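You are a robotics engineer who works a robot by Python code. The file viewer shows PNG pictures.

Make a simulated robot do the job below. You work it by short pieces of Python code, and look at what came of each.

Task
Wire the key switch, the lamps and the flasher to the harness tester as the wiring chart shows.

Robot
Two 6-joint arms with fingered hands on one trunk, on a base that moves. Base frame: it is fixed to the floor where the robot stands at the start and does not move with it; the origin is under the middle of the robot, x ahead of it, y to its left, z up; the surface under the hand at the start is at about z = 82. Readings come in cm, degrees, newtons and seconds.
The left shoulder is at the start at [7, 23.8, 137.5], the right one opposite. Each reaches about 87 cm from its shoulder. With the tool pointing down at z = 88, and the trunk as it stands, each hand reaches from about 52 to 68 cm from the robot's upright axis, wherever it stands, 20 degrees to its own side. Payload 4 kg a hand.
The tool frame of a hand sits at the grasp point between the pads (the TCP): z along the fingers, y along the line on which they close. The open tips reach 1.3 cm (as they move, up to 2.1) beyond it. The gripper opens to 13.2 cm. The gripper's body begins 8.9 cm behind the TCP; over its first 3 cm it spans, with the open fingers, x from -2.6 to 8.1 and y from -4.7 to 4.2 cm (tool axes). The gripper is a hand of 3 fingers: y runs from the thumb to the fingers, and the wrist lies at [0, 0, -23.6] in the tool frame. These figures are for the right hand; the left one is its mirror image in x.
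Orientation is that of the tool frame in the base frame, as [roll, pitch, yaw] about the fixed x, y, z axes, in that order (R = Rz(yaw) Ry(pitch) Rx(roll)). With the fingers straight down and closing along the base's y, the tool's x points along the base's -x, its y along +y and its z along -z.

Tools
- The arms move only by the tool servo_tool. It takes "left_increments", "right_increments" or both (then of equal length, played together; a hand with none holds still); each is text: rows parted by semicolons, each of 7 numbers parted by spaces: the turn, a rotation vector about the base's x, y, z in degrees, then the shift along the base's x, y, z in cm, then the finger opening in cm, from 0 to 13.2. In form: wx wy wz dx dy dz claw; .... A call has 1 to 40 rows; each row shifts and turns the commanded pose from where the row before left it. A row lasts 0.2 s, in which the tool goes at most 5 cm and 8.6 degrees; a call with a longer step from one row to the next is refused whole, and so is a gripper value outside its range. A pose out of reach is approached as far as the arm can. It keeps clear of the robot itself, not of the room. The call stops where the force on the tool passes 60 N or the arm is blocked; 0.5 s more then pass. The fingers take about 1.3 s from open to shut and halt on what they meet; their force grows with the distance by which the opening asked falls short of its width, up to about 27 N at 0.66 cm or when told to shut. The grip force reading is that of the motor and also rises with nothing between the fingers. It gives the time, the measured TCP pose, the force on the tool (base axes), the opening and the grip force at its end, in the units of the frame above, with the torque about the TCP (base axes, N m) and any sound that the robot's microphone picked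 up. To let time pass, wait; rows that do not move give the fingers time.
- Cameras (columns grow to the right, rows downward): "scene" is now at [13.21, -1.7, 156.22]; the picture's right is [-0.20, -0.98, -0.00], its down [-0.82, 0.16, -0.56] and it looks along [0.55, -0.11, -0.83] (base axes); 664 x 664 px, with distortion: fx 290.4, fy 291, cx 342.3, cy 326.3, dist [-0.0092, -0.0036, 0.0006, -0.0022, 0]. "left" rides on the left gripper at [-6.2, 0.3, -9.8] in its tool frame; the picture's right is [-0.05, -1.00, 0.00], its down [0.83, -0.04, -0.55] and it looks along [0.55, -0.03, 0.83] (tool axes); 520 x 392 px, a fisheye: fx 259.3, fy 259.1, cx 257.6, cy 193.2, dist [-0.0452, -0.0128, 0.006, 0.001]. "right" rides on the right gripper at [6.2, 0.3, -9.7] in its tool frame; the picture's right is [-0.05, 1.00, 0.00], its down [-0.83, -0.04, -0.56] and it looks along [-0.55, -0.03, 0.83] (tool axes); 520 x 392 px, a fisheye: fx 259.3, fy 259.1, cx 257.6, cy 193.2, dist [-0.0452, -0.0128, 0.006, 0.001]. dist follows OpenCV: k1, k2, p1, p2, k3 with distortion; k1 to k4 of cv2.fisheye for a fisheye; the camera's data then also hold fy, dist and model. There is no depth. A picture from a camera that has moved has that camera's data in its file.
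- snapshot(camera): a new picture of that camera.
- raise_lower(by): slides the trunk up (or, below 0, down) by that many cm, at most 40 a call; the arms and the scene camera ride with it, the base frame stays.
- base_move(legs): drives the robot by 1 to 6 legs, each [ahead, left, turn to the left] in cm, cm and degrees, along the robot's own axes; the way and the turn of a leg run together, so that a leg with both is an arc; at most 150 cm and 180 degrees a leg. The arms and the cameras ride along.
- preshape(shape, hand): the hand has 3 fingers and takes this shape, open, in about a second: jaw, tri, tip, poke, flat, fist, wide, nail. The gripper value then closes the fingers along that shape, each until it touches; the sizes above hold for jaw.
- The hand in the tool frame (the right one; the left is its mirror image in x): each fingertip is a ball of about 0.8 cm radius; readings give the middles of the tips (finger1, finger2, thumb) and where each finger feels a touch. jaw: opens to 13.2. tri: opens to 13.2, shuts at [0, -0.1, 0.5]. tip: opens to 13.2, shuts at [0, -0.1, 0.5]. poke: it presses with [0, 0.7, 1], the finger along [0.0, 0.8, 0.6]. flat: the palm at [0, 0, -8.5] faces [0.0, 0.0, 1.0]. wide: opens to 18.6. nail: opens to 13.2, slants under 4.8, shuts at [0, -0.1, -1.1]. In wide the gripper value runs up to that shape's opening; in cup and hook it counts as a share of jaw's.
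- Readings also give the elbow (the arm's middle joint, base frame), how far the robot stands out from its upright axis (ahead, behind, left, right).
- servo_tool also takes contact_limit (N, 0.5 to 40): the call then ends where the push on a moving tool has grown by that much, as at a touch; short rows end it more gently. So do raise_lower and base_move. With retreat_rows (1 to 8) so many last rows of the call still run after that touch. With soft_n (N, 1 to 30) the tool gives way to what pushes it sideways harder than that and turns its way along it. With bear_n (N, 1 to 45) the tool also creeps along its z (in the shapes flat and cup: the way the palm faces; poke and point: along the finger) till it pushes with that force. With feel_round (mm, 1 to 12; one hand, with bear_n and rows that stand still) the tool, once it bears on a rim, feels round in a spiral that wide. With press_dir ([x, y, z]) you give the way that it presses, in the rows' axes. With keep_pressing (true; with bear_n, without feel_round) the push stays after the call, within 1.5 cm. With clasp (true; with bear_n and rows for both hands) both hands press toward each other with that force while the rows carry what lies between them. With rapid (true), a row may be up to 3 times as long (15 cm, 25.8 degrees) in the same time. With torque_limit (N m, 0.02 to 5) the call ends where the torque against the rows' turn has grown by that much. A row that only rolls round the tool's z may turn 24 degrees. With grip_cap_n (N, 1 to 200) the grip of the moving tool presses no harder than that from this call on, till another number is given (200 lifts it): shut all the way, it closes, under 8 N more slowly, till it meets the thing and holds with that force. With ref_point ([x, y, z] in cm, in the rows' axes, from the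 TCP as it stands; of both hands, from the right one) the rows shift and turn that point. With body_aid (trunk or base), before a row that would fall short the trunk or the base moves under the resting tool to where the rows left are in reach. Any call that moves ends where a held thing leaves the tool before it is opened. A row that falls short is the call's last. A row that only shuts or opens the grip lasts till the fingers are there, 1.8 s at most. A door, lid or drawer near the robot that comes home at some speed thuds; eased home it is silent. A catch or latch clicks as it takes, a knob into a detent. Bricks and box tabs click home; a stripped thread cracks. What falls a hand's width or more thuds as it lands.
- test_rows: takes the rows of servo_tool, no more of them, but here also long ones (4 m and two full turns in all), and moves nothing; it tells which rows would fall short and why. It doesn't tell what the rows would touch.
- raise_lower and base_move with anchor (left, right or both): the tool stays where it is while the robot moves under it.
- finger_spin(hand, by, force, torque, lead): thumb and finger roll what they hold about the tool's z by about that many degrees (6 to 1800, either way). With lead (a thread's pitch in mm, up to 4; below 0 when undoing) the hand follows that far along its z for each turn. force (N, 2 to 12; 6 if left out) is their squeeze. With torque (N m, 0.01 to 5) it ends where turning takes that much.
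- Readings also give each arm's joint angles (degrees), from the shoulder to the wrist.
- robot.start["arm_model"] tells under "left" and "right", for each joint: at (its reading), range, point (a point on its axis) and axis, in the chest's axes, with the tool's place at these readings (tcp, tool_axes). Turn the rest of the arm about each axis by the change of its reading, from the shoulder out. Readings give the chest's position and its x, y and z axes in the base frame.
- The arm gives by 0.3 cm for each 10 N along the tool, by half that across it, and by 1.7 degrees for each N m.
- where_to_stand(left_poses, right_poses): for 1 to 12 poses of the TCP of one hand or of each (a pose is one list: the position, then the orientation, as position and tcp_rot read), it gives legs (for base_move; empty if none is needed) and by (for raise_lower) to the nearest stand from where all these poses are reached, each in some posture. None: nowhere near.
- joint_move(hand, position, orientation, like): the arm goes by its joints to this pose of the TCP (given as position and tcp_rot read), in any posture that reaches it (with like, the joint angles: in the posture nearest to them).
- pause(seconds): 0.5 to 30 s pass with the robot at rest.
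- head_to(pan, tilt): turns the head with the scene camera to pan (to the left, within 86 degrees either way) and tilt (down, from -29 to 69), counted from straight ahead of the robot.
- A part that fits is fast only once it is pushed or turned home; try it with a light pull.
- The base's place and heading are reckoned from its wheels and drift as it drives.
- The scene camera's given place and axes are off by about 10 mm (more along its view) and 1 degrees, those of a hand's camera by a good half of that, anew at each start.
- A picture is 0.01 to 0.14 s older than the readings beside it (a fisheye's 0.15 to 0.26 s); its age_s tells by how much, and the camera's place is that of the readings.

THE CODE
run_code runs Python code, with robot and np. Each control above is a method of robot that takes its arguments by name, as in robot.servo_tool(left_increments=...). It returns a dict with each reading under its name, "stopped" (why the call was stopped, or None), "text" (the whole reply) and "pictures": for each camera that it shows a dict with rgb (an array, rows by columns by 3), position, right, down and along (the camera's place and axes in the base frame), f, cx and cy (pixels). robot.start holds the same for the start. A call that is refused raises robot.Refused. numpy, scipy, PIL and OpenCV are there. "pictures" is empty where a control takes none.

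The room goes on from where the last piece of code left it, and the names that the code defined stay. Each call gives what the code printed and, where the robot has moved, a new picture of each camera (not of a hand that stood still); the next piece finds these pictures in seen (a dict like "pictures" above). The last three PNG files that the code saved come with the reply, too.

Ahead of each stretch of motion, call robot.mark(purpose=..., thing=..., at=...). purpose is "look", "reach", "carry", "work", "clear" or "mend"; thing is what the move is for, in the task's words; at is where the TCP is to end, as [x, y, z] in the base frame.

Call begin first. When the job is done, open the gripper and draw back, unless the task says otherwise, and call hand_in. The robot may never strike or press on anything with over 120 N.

Request:
begin()

```text
The code runs in /workdir/runs/start0.
clock: 0.0
left_position: [65.67, 23.62, 100.32]
left_tcp_rot: [180.0, -0.1, -180.0]
left_force: [0.5, 0.1, -0.6]
left_torque: [-0.01, 0.0, 0.01]
left_finger_gap: 13.19
left_gripper_force: 0.0
left_shape: jaw
left_fingertips: [[-1.2, 7.4, 0.47], [1.2, 7.38, 0.54], [-0.07, -7.5, 0.34]]
left_joint angles: [51.5, 0.0, 0.0, 51.7, 0.0, -103.1, 90.0]
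left_elbow: [33.84, 23.98, 119.85]
right_position: [35.43, -37.84, 121.2]
right_tcp_rot: [179.9, -0.1, -180.0]
right_force: [-0.1, -0.7, -0.4]
right_torque: [0.03, 0.01, 0.02]
right_finger_gap: 13.16
right_gripper_force: 0.1
right_shape: jaw
right_fingertips: [[1.15, 7.44, 0.49], [-1.2, 7.37, 0.53], [-0.01, -7.51, 0.37]]
right_joint angles: [16.4, 87.0, 0.0, 130.2, -81.6, 104.3, 131.7]
right_elbow: [10.38, -55.48, 136.75]
trunk travel left (down, up): [-82.0, 12.0]
robot x, y, heading: [-0.25, 0.12, 0.0]
stands out: [74.4, 23.5, 32.0, 62.9]
chest position: [0.3, -0.1, 137.59]
chest axes: [[1.0, 0.0, -0.0027], [0.0, 1.0, 0.0009], [0.0027, -0.0009, 1.0]]
head pan, tilt: [-11.2, 56.1]
at 0 s; pictures: scene, right, left
```

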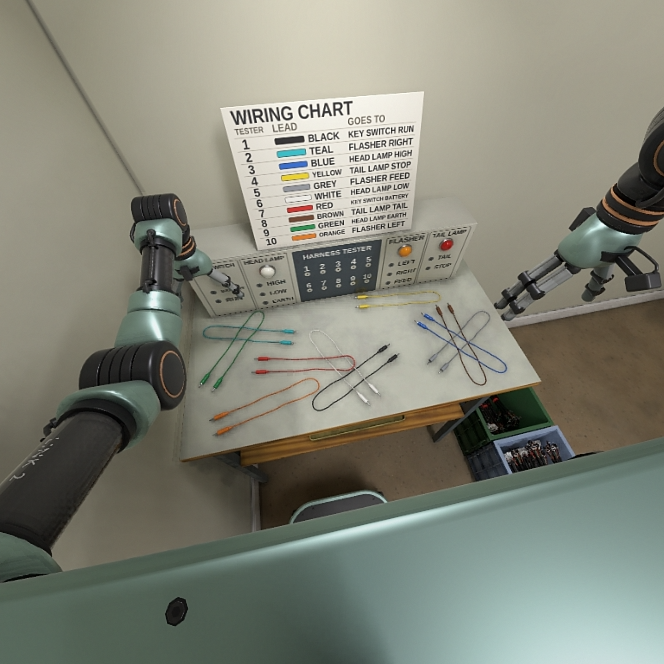

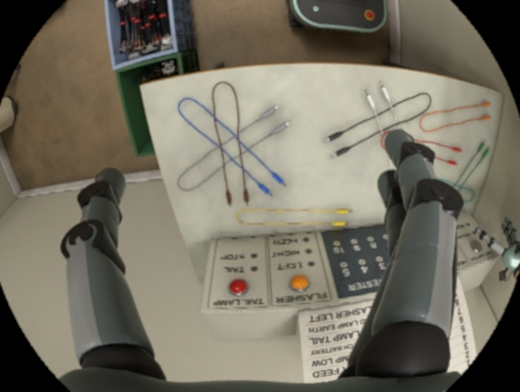

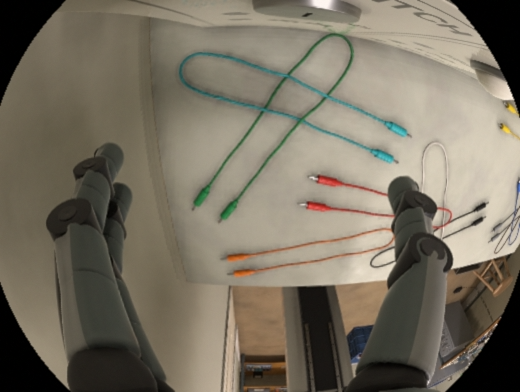

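```python
import cv2, json
from PIL import Image
print(robot.start.keys())
for k,v in robot.start['pictures'].items():
    print(k, {a:(b if a!='rgb' else b.shape) for a,b in v.items()})
print(robot.start['arm_model'])
P=robot.start['pictures']
def crop(p,box,s,name):
    im=Image.fromarray(p['rgb']).crop(box)
    im=im.resize((int(im.width*s),int(im.height*s)),Image.BICUBIC); im.save(name)
crop(P['scene'],(170,80,500,330),4,'a.png')
crop(P['scene'],(170,270,550,470),4,'b.png')
```

```text
dict_keys(['stopped', 'text', 'clock', 'left_position', 'left_tcp_rot', 'left_force', 'left_torque', 'left_finger_gap', 'left_gripper_force', 'left_shape', 'left_fingertips', 'left_joint angles', 'left_elbow', 'right_position', 'right_tcp_rot', 'right_force', 'right_torque', 'right_finger_gap', 'right_gripper_force', 'right_shape', 'right_fingertips', 'right_joint angles', 'right_elbow', 'trunk travel left (down, up)', 'robot x, y, heading', 'stands out', 'chest position', 'chest axes', 'head pan, tilt', 'pictures', 'arm_model'])
scene {'position': array([ 13.21,  -1.7 , 156.22]), 'right': array([-1.951e-01, -9.808e-01, -4.000e-04]), 'down': array([-0.8151,  0.1623, -0.5561]), 'along': array([ 0.5455, -0.1081, -0.8311]), 'f': 290.4, 'cx': 342.3, 'cy': 326.3, 'fy': 291.0, 'dist': array([-0.0092, -0.0036,  0.0006, -0.0022,  0.    ]), 'model': 'radial', 'age_s': 0.021, 'rgb': (664, 664, 3)}
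right {'position': array([ 29.09, -37.61, 130.98]), 'right': array([ 5.100e-02,  9.987e-01, -6.000e-04]), 'down': array([ 0.8327, -0.0422,  0.5522]), 'along': array([ 0.5514, -0.0287, -0.8337]), 'f': 259.3, 'cx': 257.6, 'cy': 193.2, 'fy': 259.1, 'dist': array([-0.0452, -0.0128,  0.006 ,  0.001 ]), 'model': 'fisheye', 'age_s': 0.226, 'rgb': (392, 520, 3)}
left {'position': array([ 71.91,  23.91, 110.08]), 'right': array([ 0.0506, -0.9987, -0.0015]), 'down': array([-0.8296, -0.0429,  0.5568]), 'along': array([-0.5561, -0.0269, -0.8306]), 'f': 259.3, 'cx': 257.6, 'cy': 193.2, 'fy': 259.1, 'dist': array([-0.0452, -0.0128,  0.006 ,  0.001 ]), 'model': 'fisheye', 'age_s': 0.184, 'rgb': (392, 520, 3)}
{'left': {'at': [51.49, -0.02, 0.0, 51.69, -0.04, -103.09, 89.96], 'range': [[-66.0, 170.0], [-23.0, 147.0], [0.0, 0.0], [2.0, 144.0], [-164.0, 164.0], [-115.0, 115.0], [-172.0, 172.0]], 'point': [[6.63, 16.92, 0.05], [6.63, 23.9, 0.04], [14.17, 23.89, -5.93], [33.63, 23.87, -17.5], [44.14, 23.87, -18.09], [65.01, 23.87, -13.14], [65.04, 23.86, -18.64]], 'axis': [[0.0, -1.0, 0.0009], [0.6205, 0.0007, 0.7842], [0.0, 0.0, 0.0], [-0.0003, -1.0, 0.0011], [-0.973, 0.0, -0.2307], [-0.0001, -1.0, 0.0004], [-0.0043, 0.0004, 1.0]], 'slides': [False, False, False, False, False, False, False], 'tcp': [65.11, 23.86, -36.77], 'tool_axes': [[-1.0, 0.0007, -0.0043], [0.0007, 1.0, -0.0004], [0.0043, -0.0004, -1.0]]}, 'right': {'at': [16.36, 87.04, 0.0, 130.21, -81.59, 104.3, 131.65], 'range': [[-66.0, 170.0], [-23.0, 147.0], [0.0, 0.0], [2.0, 144.0], [-164.0, 164.0], [-115.0, 115.0], [-172.0, 172.0]], 'point': [[6.63, -16.66, 0.08], [6.63, -23.64, 0.08], [6.77, -33.24, -0.38], [9.97, -55.65, -0.62], [19.15, -51.42, 2.32], [34.66, -37.59, 7.65], [34.68, -37.6, 2.15]], 'axis': [[0.0, -1.0, 0.0009],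 [-0.9588, -0.0003, -0.2842], [0.0, 0.0, 0.0], [-0.2838, -0.0508, 0.9575], [0.7228, 0.6449, 0.2484], [-0.6649, 0.7469, -0.0047], [0.0041, -0.0026, -1.0]], 'slides': [False, False, False, False, False, False, False], 'tcp': [34.76, -37.65, -15.98], 'tool_axes': [[-1.0, -0.0004, -0.0041], [-0.0004, 1.0, -0.0026], [0.0041, -0.0026, -1.0]]}}
at 0 s; pictures: a.png, b.png
```

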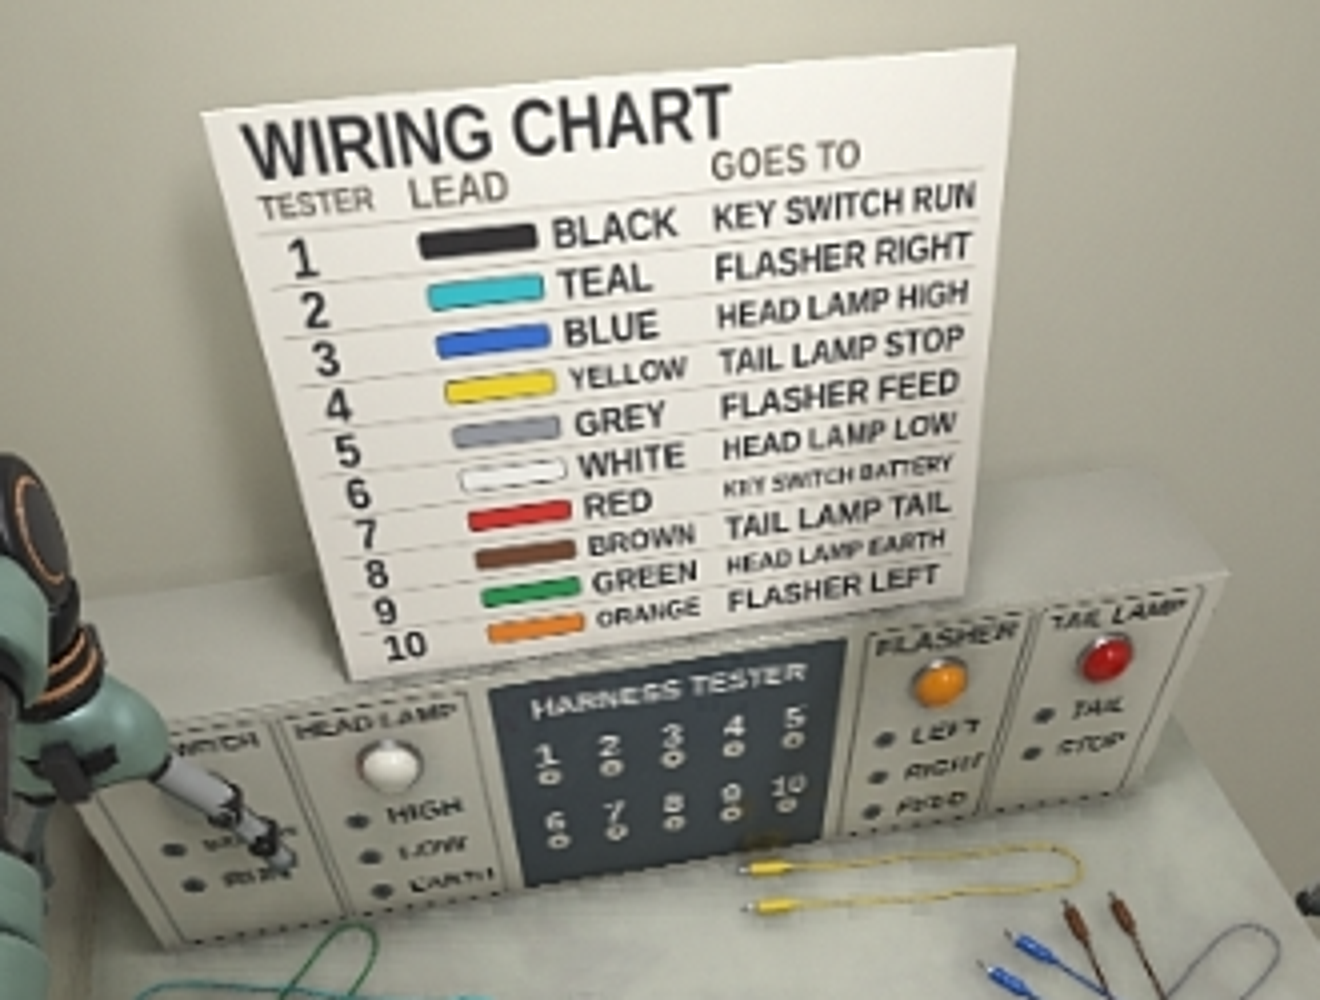

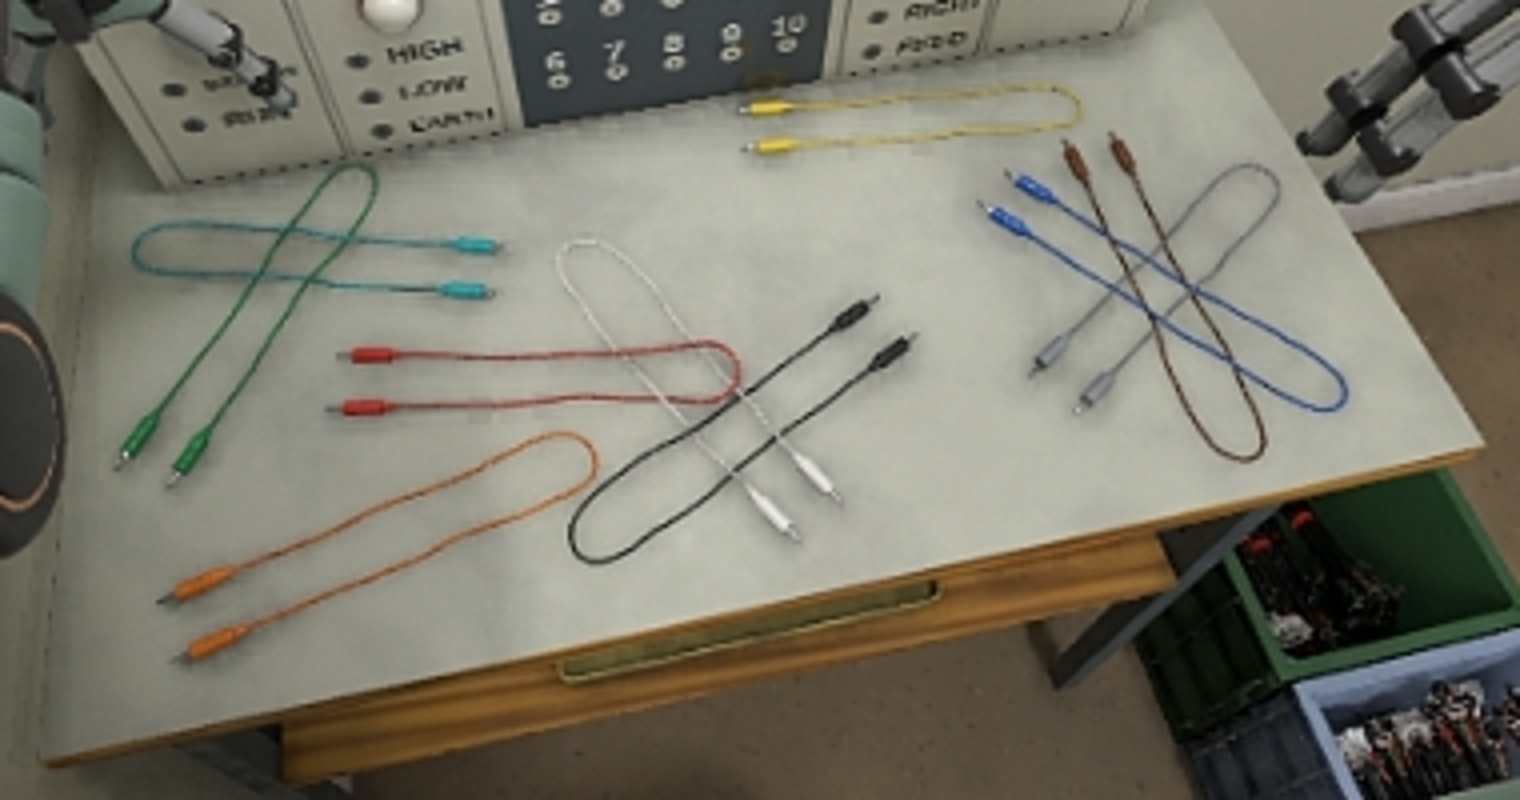

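```python
from scipy.spatial.transform import Rotation as Rot
from scipy.optimize import least_squares
def Kmat(p): return np.array([[p['f'],0,p['cx']],[0,p['fy'],p['cy']],[0,0,1.]])
def Rc(p):
    M=np.stack([p['right'],p['down'],p['along']],1)
    u,s,vt=np.linalg.svd(M); return u@vt
def ray(p,uv):
    uv=np.array(uv,float).reshape(-1,1,2)
    if p['model']=='fisheye': n=cv2.fisheye.undistortPoints(uv,Kmat(p),np.array(p['dist'],float))
    else: n=cv2.undistortPoints(uv,Kmat(p),np.array(p['dist'],float))
    n=n.reshape(-1,2); d=np.c_[n,np.ones(len(n))]@Rc(p).T
    d/=np.linalg.norm(d,axis=1)[:,None]
    return d[0] if len(d)==1 else d
def proj(p,X):
    X=np.array(X,float); one=X.ndim==1
    c=(X.reshape(-1,3)-p['position'])@Rc(p)
    if p['model']=='fisheye':
        r=np.hypot(c[:,0],c[:,1])+1e-12; th=np.arctan2(r,c[:,2]); k=p['dist']
        td=th*(1+k[0]*th**2+k[1]*th**4+k[2]*th**6+k[3]*th**8)
        uv=np.c_[p['f']*td*c[:,0]/r+p['cx'],p['fy']*td*c[:,1]/r+p['cy']]
    else:
        uv=cv2.projectPoints(c,np.zeros(3),np.zeros(3),Kmat(p),np.array(p['dist'],float))[0].reshape(-1,2)
    return uv[0] if one else uv
def onz(p,uv,z):
    d=ray(p,uv); t=(z-p['position'][2])/d[...,2]
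    return p['position']+d*np.array(t)[...,None]
def tri(obs):
    A=np.zeros((3,3));b=np.zeros(3)
    for p,uv in obs:
        d=ray(p,uv);M=np.eye(3)-np.outer(d,d);A+=M;b+=M@p['position']
    X=np.linalg.solve(A,b)
    return X,[np.round(proj(p,X)-uv,1) for p,uv in obs]
np.set_printoptions(precision=2,suppress=True,linewidth=150)
crop(P['right'],(190,190,420,340),6,'a.png')
crop(P['left'],(150,0,520,300),4,'b.png')
crop(P['scene'],(180,215,480,325),5,'c.png')
```

```text
at 0 s; pictures: a.png, b.png, c.png
```

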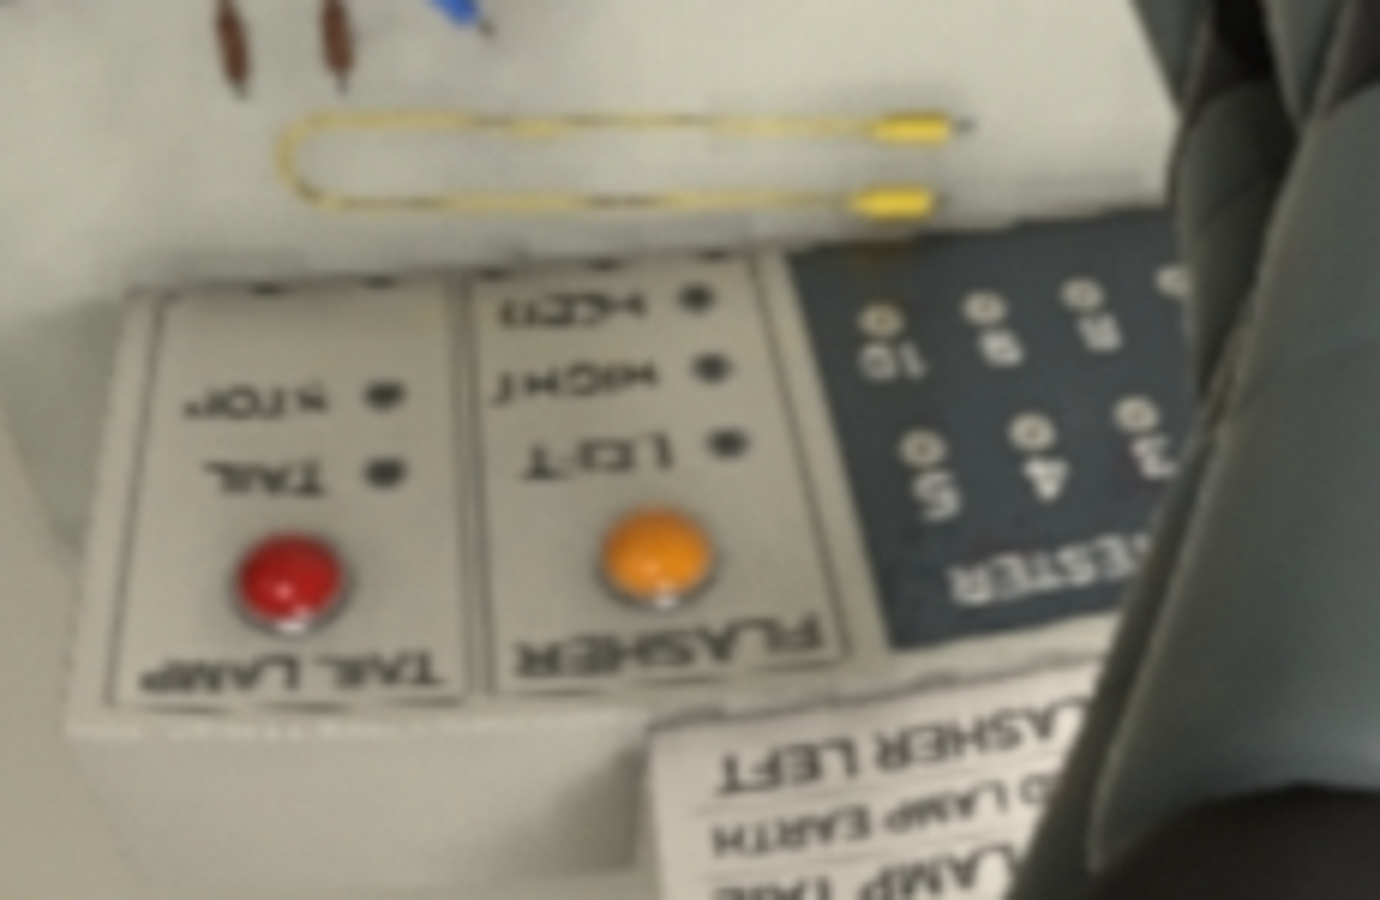

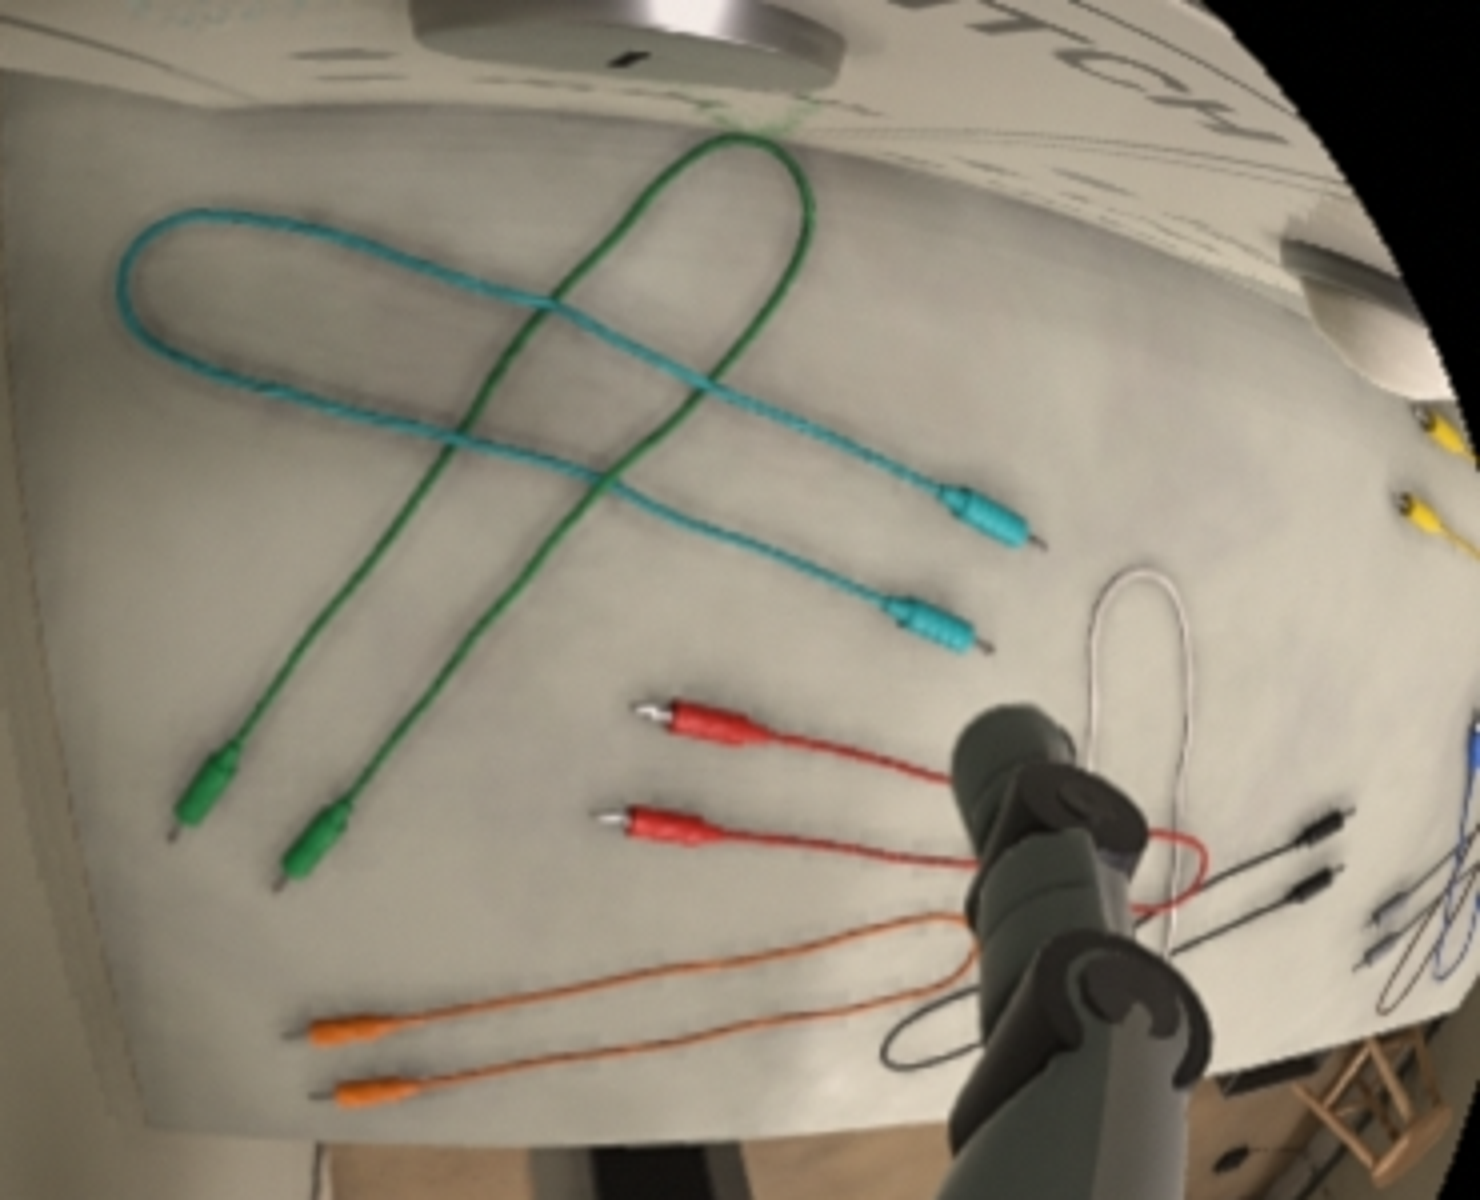

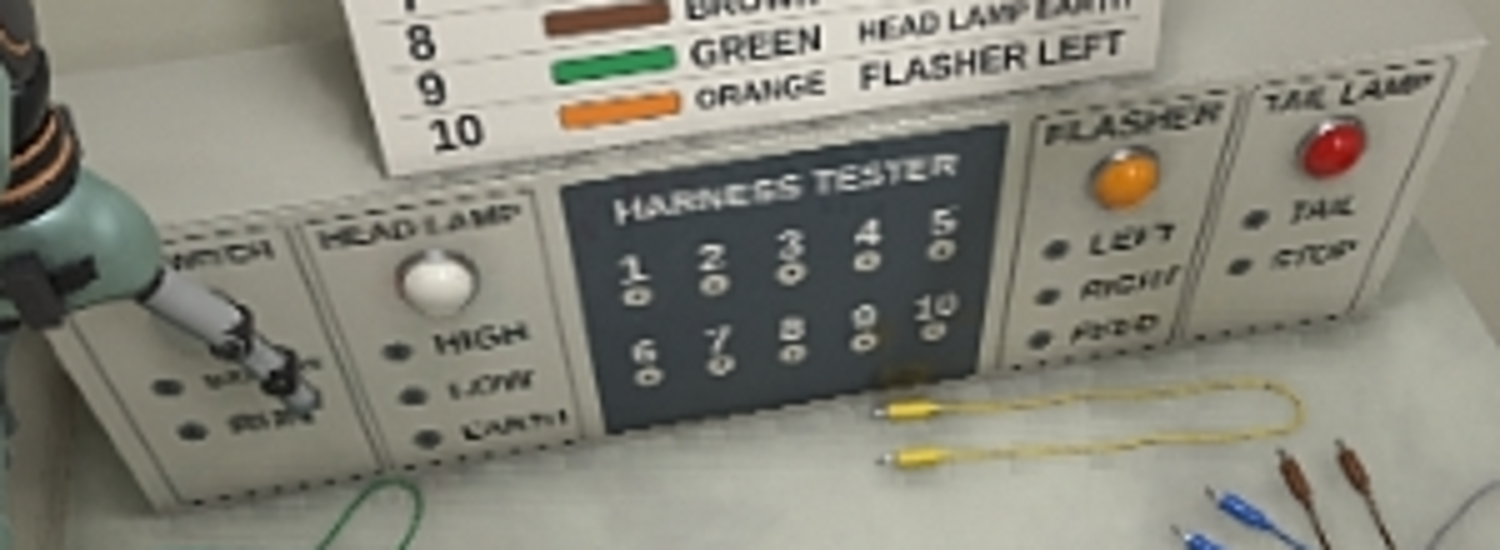

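```python
S0,R0,L0=P['scene'],P['right'],P['left']
def u(box,s,x,y): return np.array([box[0]+(x+.5)/s-.5, box[1]+(y+.5)/s-.5])
sc=lambda x,y:u((180,215),5,x,y); rr=lambda x,y:u((190,190),6,x,y); ll=lambda x,y:u((150,0),4,x,y); sb=lambda x,y:u((170,270),4,x,y)
sock_s={'1':sc(636,296),'2':sc(713,284),'3':sc(791,273),'4':sc(867,261),'5':sc(941,250),'6':sc(648,376),'7':sc(720,364),'8':sc(792,353),'9':sc(863,341),'10':sc(932,330),
'BAT':sc(167,386),'RUN':sc(192,431),'HIGH':sc(397,351),'LOW':sc(412,396),'EARTH':sc(427,438),'LEFT':sc(1056,249),'RIGHT':sc(1047,295),'FEED':sc(1039,339),'TAIL':sc(1254,217),'STOP':sc(1239,265)}
sock_r={'3':rr(1136,413),'4':rr(1032,431),'5':rr(922,447),'8':rr(1082,295),'9':rr(984,308),'10':rr(880,321),'LEFT':rr(727,443),'RIGHT':rr(711,369),'FEED':rr(696,298),'TAIL':rr(385,472),'STOP':rr(384,394)}
for k in sock_r: print(k,*tri([(S0,sock_s[k]),(R0,sock_r[k])]))
print('yel',*tri([(S0,sb(768,107)),(R0,rr(898,202))]))
print('yel2',*tri([(S0,sb(773,147)),(R0,rr(917,130))]))
for n,a,b in [('teal1',sb(478,246),ll(992,521)),('teal2',sb(468,291),ll(940,627)),('red1',sb(372,355),ll(708,722)),('red2',sb(363,408),ll(663,826)),('gr1',sb(139,440),ll(203,792)),('gr2',sb(191,457),ll(312,846)),('or1',sb(199,585),ll(342,1029)),('or2',sb(212,644),ll(366,1093)),('blk1',sb(853,315),ll(1322,826)),('blk2',sb(891,353),ll(1314,884))]:
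    print(n,*tri([(S0,a),(L0,b)]))
for n,a in [('corner FL',sb(45,765)),('corner FR',sb(1483,445)),('panel L',sc(160,508)),('panel R',sc(1375,312)),('wall',sb(95,150)),('wall2',sb(68,450))]:
    print(n,onz(S0,a,82))
```

```text
3 [ 72.27 -12.09  95.51] [array([-0. ,  1.3]), array([-0.2,  1.6])]
4 [ 72.33 -16.59  95.62] [array([-0.1,  1.1]), array([-0.2,  1.4])]
5 [ 72.41 -21.03  95.64] [array([-0.1,  1. ]), array([-0.2,  1.2])]
8 [ 72.42 -12.1   88.57] [array([0. , 1.1]), array([-0.1,  1.3])]
9 [ 72.48 -16.6   88.66] [array([0., 1.]), array([-0.1,  1.3])]
10 [ 72.67 -21.05  88.6 ] [array([-0. ,  0.8]), array([-0.1,  1. ])]
LEFT [ 72.52 -28.24  94.39] [array([-0.1,  0.6]), array([-0.1,  0.8])]
RIGHT [ 72.63 -28.26  90.42] [array([-0. ,  0.5]), array([-0.1,  0.7])]
FEED [ 72.65 -28.3   86.4 ] [array([-0. ,  0.5]), array([-0.1,  0.6])]
TAIL [ 72.61 -40.71  94.74] [array([-0.1,  0.3]), array([-0.1,  0.4])]
STOP [ 72.62 -40.78  90.75] [array([-0. ,  0.2]), array([-0. ,  0.2])]
yel [ 70.57 -19.43  83.81] [array([0. , 0.8]), array([-0.,  1.])]
yel2 [ 67.02 -19.02  83.37] [array([0. , 0.4]), array([-0. ,  0.5])]
teal1 [63.63  5.05 81.33] [array([-0.5,  0.6]), array([ 1.4, -0.5])]
teal2 [59.68  6.16 81.53] [array([-0.5,  0.5]), array([ 1.5, -0.5])]
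red1 [55.57 13.63 81.63] [array([-1.4,  0.9]), array([ 3.2, -1. ])]
red2 [51.43 14.44 81.81] [array([-1.6,  0.9]), array([ 3.3, -1. ])]
gr1 [52.18 29.93 81.89] [array([-3. ,  0.4]), array([ 5.3, -1.4])]
gr2 [50.13 26.3  81.92] [array([-2.7,  0.6]), array([ 4.9, -1.3])]
or1 [41.04 25.35 82.13] [array([-2.8,  0.7]), array([ 3.9, -1.1])]
or2 [37.09 24.38 82.26] [array([-2.8,  0.8]), array([ 3.6, -1. ])]
blk1 [ 52.15 -21.6   81.81] [array([ 0.1, -0.2]), array([-0.2,  0.1])]
blk2 [ 48.55 -23.43  82.03] [array([ 0.2, -0.4]), array([-0.5,  0.1])]
corner FL [32.04 33.25 82.  ]
corner FR [ 33.59 -61.4   82.  ]
panel L [73.72 28.23 82.  ]
panel R [ 74.51 -53.77  82.  ]
wall [78.57 34.17 82.  ]
wall2 [52.29 33.8  82.  ]
at 0 s; pictures: none, as the robot has not moved
```

```python
import time
AM=robot.start['arm_model']
def rotm(ax,a):
    ax=np.array(ax,float); n=np.linalg.norm(ax)
    if n<1e-9: return np.eye(3)
    x,y,z=ax/n; c,s=np.cos(a),np.sin(a); C=1-c
    return np.array([[c+x*x*C,x*y*C-z*s,x*z*C+y*s],[y*x*C+z*s,c+y*y*C,y*z*C-x*s],[z*x*C-y*s,z*y*C+x*s,c+z*z*C]])
def fk(h,q,full=False):
    m=AM[h]; R=np.eye(3); t=np.zeros(3); pts=[];axs=[]
    for i in range(7):
        p=np.array(m['point'][i]); a=np.array(m['axis'][i],float)
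        pts.append(R@p+t); axs.append(R@a)
        Ri=rotm(a,np.radians(q[i]-m['at'][i]))
        t=t+R@(p-Ri@p); R=R@Ri
    T=R@np.array(m['tcp'])+t; Rt=R@np.array(m['tool_axes']).T
    return (T,Rt,np.array(pts),np.array(axs)) if full else (T,Rt)
for h in ('left','right'):
    T,Rt,pts,axs=fk(h,robot.start[h+'_joint angles'],True)
    C=np.array(robot.start['chest axes']).T
    print(h,C@T+robot.start['chest position'],robot.start[h+'_position']); print(pts@C.T+robot.start['chest position'])
def onx(p,uv,x):
    d=ray(p,uv); t=(x-p['position'][0])/d[...,0]
    return p['position']+d*np.array(t)[...,None]
for k,v in sock_s.items(): print(k,onx(S0,v,73.5))
print('panel top',onx(S0,sc(1485,42),73.5),onx(S0,sc(560,180),73.5))
print('chart bottom',onx(S0,sc(388,175),74),'chart top',onx(S0,(220,108),74),onx(S0,(424,91),74), onx(S0,(220,108),80),onx(S0,(424,91),80))
print('crates',tri([(S0,(493,441)),(R0,(108,66))]),onz(S0,(495,441),30),onz(S0,(558,425),30), 'base front',onz(S0,(340,492),25),onz(S0,(340,492),35))
crop(S0,(230,380,620,560),4,'a.png'); crop(R0,(60,0,460,200),3,'b.png')
```

```text
left [ 65.32  23.8  100.68] [65.67, 23.62, 100.32]
[[  6.93  16.82 137.64]
 [  6.93  23.8  137.63]
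 [ 14.46  23.8  131.64]
 [ 33.89  23.8  120.03]
 [ 44.39  23.8  119.41]
 [ 65.28  23.8  124.31]
 [ 65.29  23.79 118.81]]
right [ 35.04 -37.73 121.49] [35.43, -37.84, 121.2]
[[  6.93 -16.76 137.64]
 [  6.93 -23.74 137.63]
 [  7.07 -33.34 137.16]
 [ 10.28 -55.75 136.87]
 [ 19.46 -51.52 139.8 ]
 [ 34.98 -37.7  145.12]
 [ 34.99 -37.7  139.62]]
1 [73.5  -3.18 94.73]
2 [73.5  -7.7  94.81]
3 [ 73.5  -12.33  94.79]
4 [ 73.5  -16.89  94.89]
5 [ 73.5  -21.38  94.92]
6 [73.5  -3.21 87.71]
7 [73.5  -7.73 87.82]
8 [ 73.5  -12.29  87.84]
9 [ 73.5  -16.84  87.97]
10 [ 73.5  -21.3   88.04]
BAT [73.5  23.85 92.96]
RUN [73.5  23.87 88.9 ]
HIGH [73.5  10.88 93.08]
LOW [73.5  10.93 89.08]
EARTH [73.5  10.93 85.04]
LEFT [ 73.5  -28.66  93.64]
RIGHT [ 73.5  -28.63  89.7 ]
FEED [ 73.5  -28.65  85.65]
TAIL [ 73.5  -41.28  93.95]
STOP [ 73.5  -41.35  89.87]
panel top [ 73.5  -52.08 105.09] [ 73.5   -0.12 103.96]
chart bottom [ 74.     8.43 105.35] chart top [ 74.     7.28 136.19] [ 74.   -29.12 136.45] [ 80.     8.16 134.21] [ 80.   -31.82 134.49]
crates (array([ 22.75, -23.84, 134.8 ]), [array([  73.6, -108.4]), array([823.8, -61.3])]) [ 27.47 -69.36  30.  ] [ 27.98 -99.35  30.  ] base front [22.54 -2.66 25.  ] [21.83 -2.59 35.  ]
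at 0 s; pictures: a.png, b.png
```

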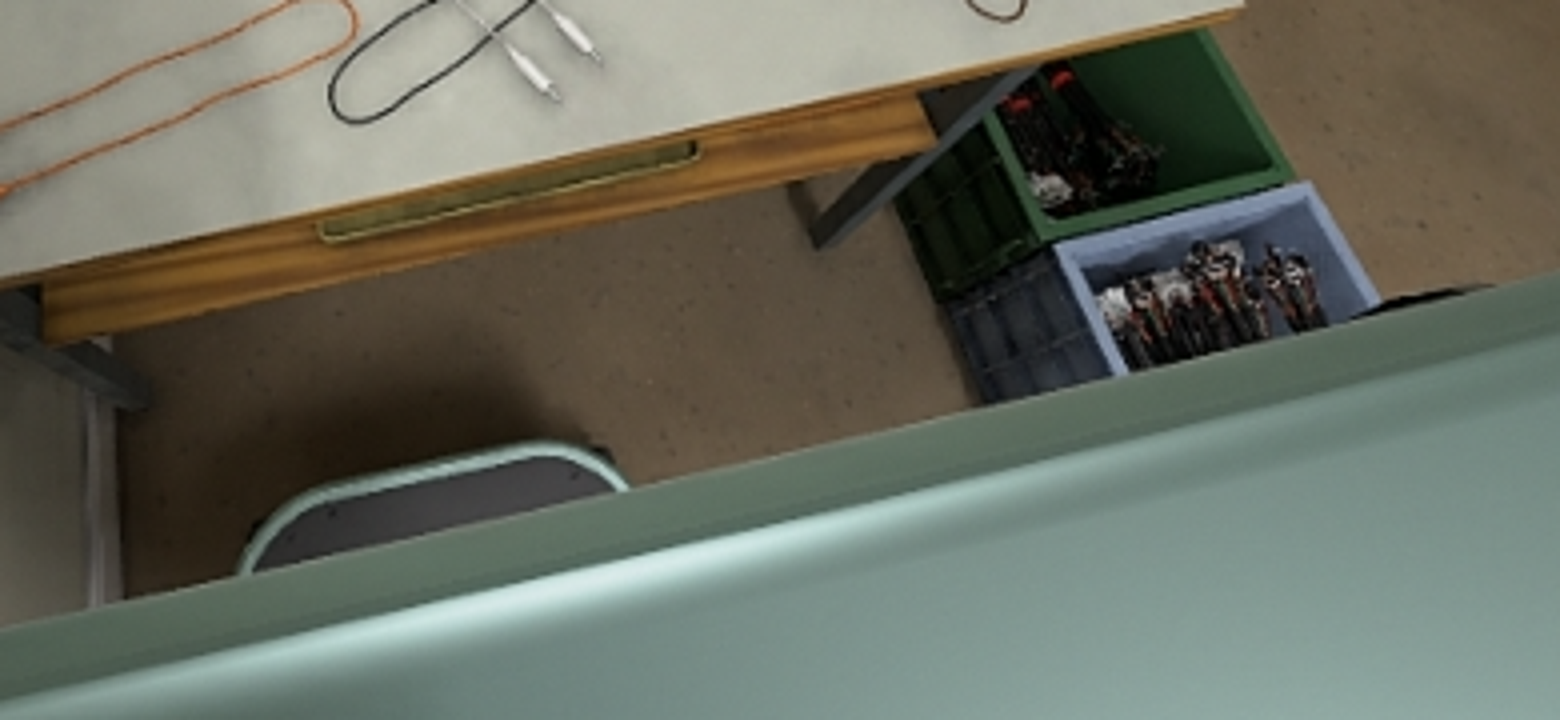

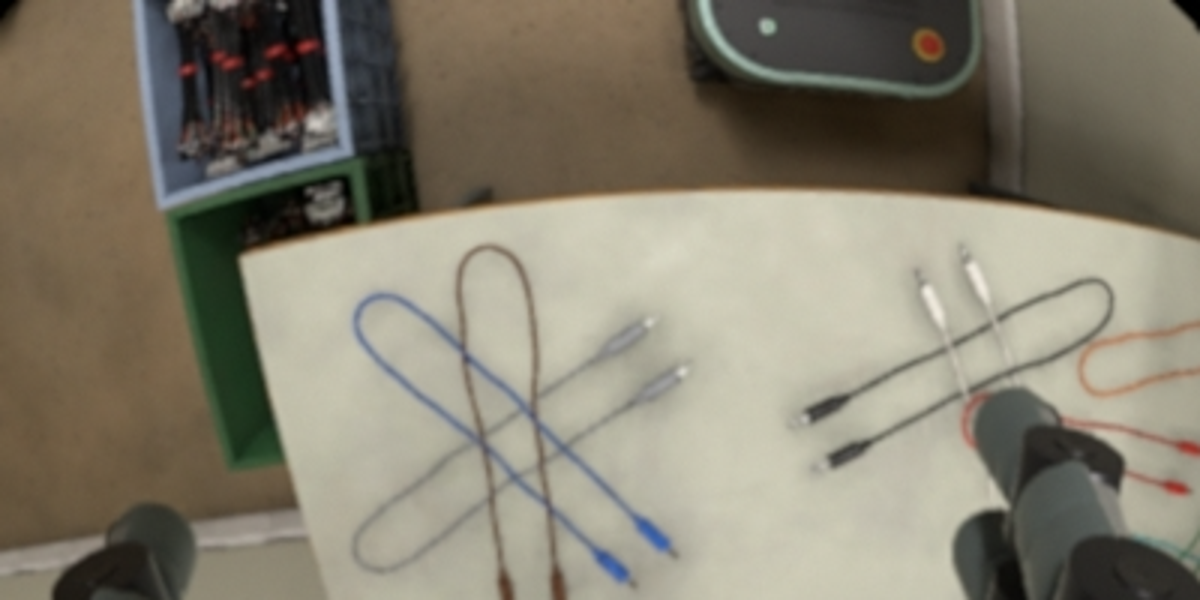

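```python
def Rof(rpy): return Rot.from_euler('xyz',rpy,degrees=True).as_matrix()
ST=robot.start
def overlay_tips(p,st,h,name,s=3,box=None):
    R=Rof(st[h+'_tcp_rot']); T=np.array(st[h+'_position'])
    im=cv2.resize(p['rgb'],None,fx=s,fy=s,interpolation=cv2.INTER_CUBIC)
    for t in st[h+'_fingertips']:
        X=T+R@np.array(t); d=X-p['position']; d/=np.linalg.norm(d)
        a=np.cross(d,[0.1,0.2,1]);a/=np.linalg.norm(a);b=np.cross(d,a)
        for ang in np.linspace(0,2*np.pi,30):
            uv=(proj(p,X+0.8*(a*np.cos(ang)+b*np.sin(ang)))+.5)*s-.5
            cv2.circle(im,(int(round(uv[0])),int(round(uv[1]))),1,(255,0,0),-1)
    if box: im=im[box[1]*s:box[3]*s,box[0]*s:box[2]*s]
    Image.fromarray(im).save(name)
overlay_tips(R0,ST,'right','a.png',box=(0,80,520,392)); overlay_tips(L0,ST,'left','b.png',box=(0,80,520,392))
plug_px={'yellowA':((768,107),(741,109)),'yellowB':((773,147),(745,150)),'tealA':((478,246),(505,247)),'tealB':((468,291),(494,292)),'redA':((372,355),(338,356)),'redB':((363,408),(328,409)),
'greenA':((139,440),(115,470)),'greenB':((191,457),(168,487)),'orangeA':((199,585),(160,602)),'orangeB':((212,644),(172,661)),'blackA':((853,315),(879,296)),'blackB':((891,353),(917,334)),
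'whiteA':((818,477),(843,505)),'whiteB':((775,513),(801,541)),'blueA':((1032,188),(1007,173)),'blueB':((1007,219),(980,202)),'brownA':((1075,162),(1065,140)),'brownB':((1122,154),(1112,132)),'greyA':((1050,354),(1031,376)),'greyB':((1098,390),(1078,412))}
PL0={}
for k,(a,b) in plug_px.items():
    A=onz(S0,sb(*a),82.65);B=onz(S0,sb(*b),82.65); PL0[k]=(A,np.degrees(np.arctan2(*(B-A)[1::-1])))
    print(k,A,round(PL0[k][1]),round(np.linalg.norm(B-A),2))
```

```text
yellowA [ 71.8  -19.78  82.65] 84 2.23
yellowB [ 67.71 -19.21  82.65] 86 2.27
tealA [62.92  4.78 82.65] -104 2.04
tealB [59.13  5.87 82.65] -104 1.92
redA [55.2  13.02 82.65] 81 2.4
redB [51.18 13.81 82.65] 81 2.4
greenA [51.76 28.82 82.65] 143 2.39
greenB [49.81 25.31 82.65] 143 2.35
orangeA [40.89 24.48 82.65] 105 2.44
orangeB [37.02 23.57 82.65] 103 2.43
blackA [ 51.65 -21.33  82.65] -63 2.58
blackB [ 48.14 -23.15  82.65] -64 2.53
whiteA [ 40.19 -15.7   82.65] -153 2.47
whiteB [ 38.35 -12.31  82.65] -151 2.46
blueA [ 59.85 -38.14  82.65] 39 2.26
blueB [ 57.46 -35.21  82.65] 38 2.44
brownA [ 61.59 -42.41  82.65] -1 2.24
brownB [ 61.61 -46.41  82.65] -2 2.26
greyA [ 45.84 -34.24  82.65] 125 2.38
greyB [ 42.51 -36.52  82.65] 123 2.39
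at 0 s; pictures: a.png, b.png
```

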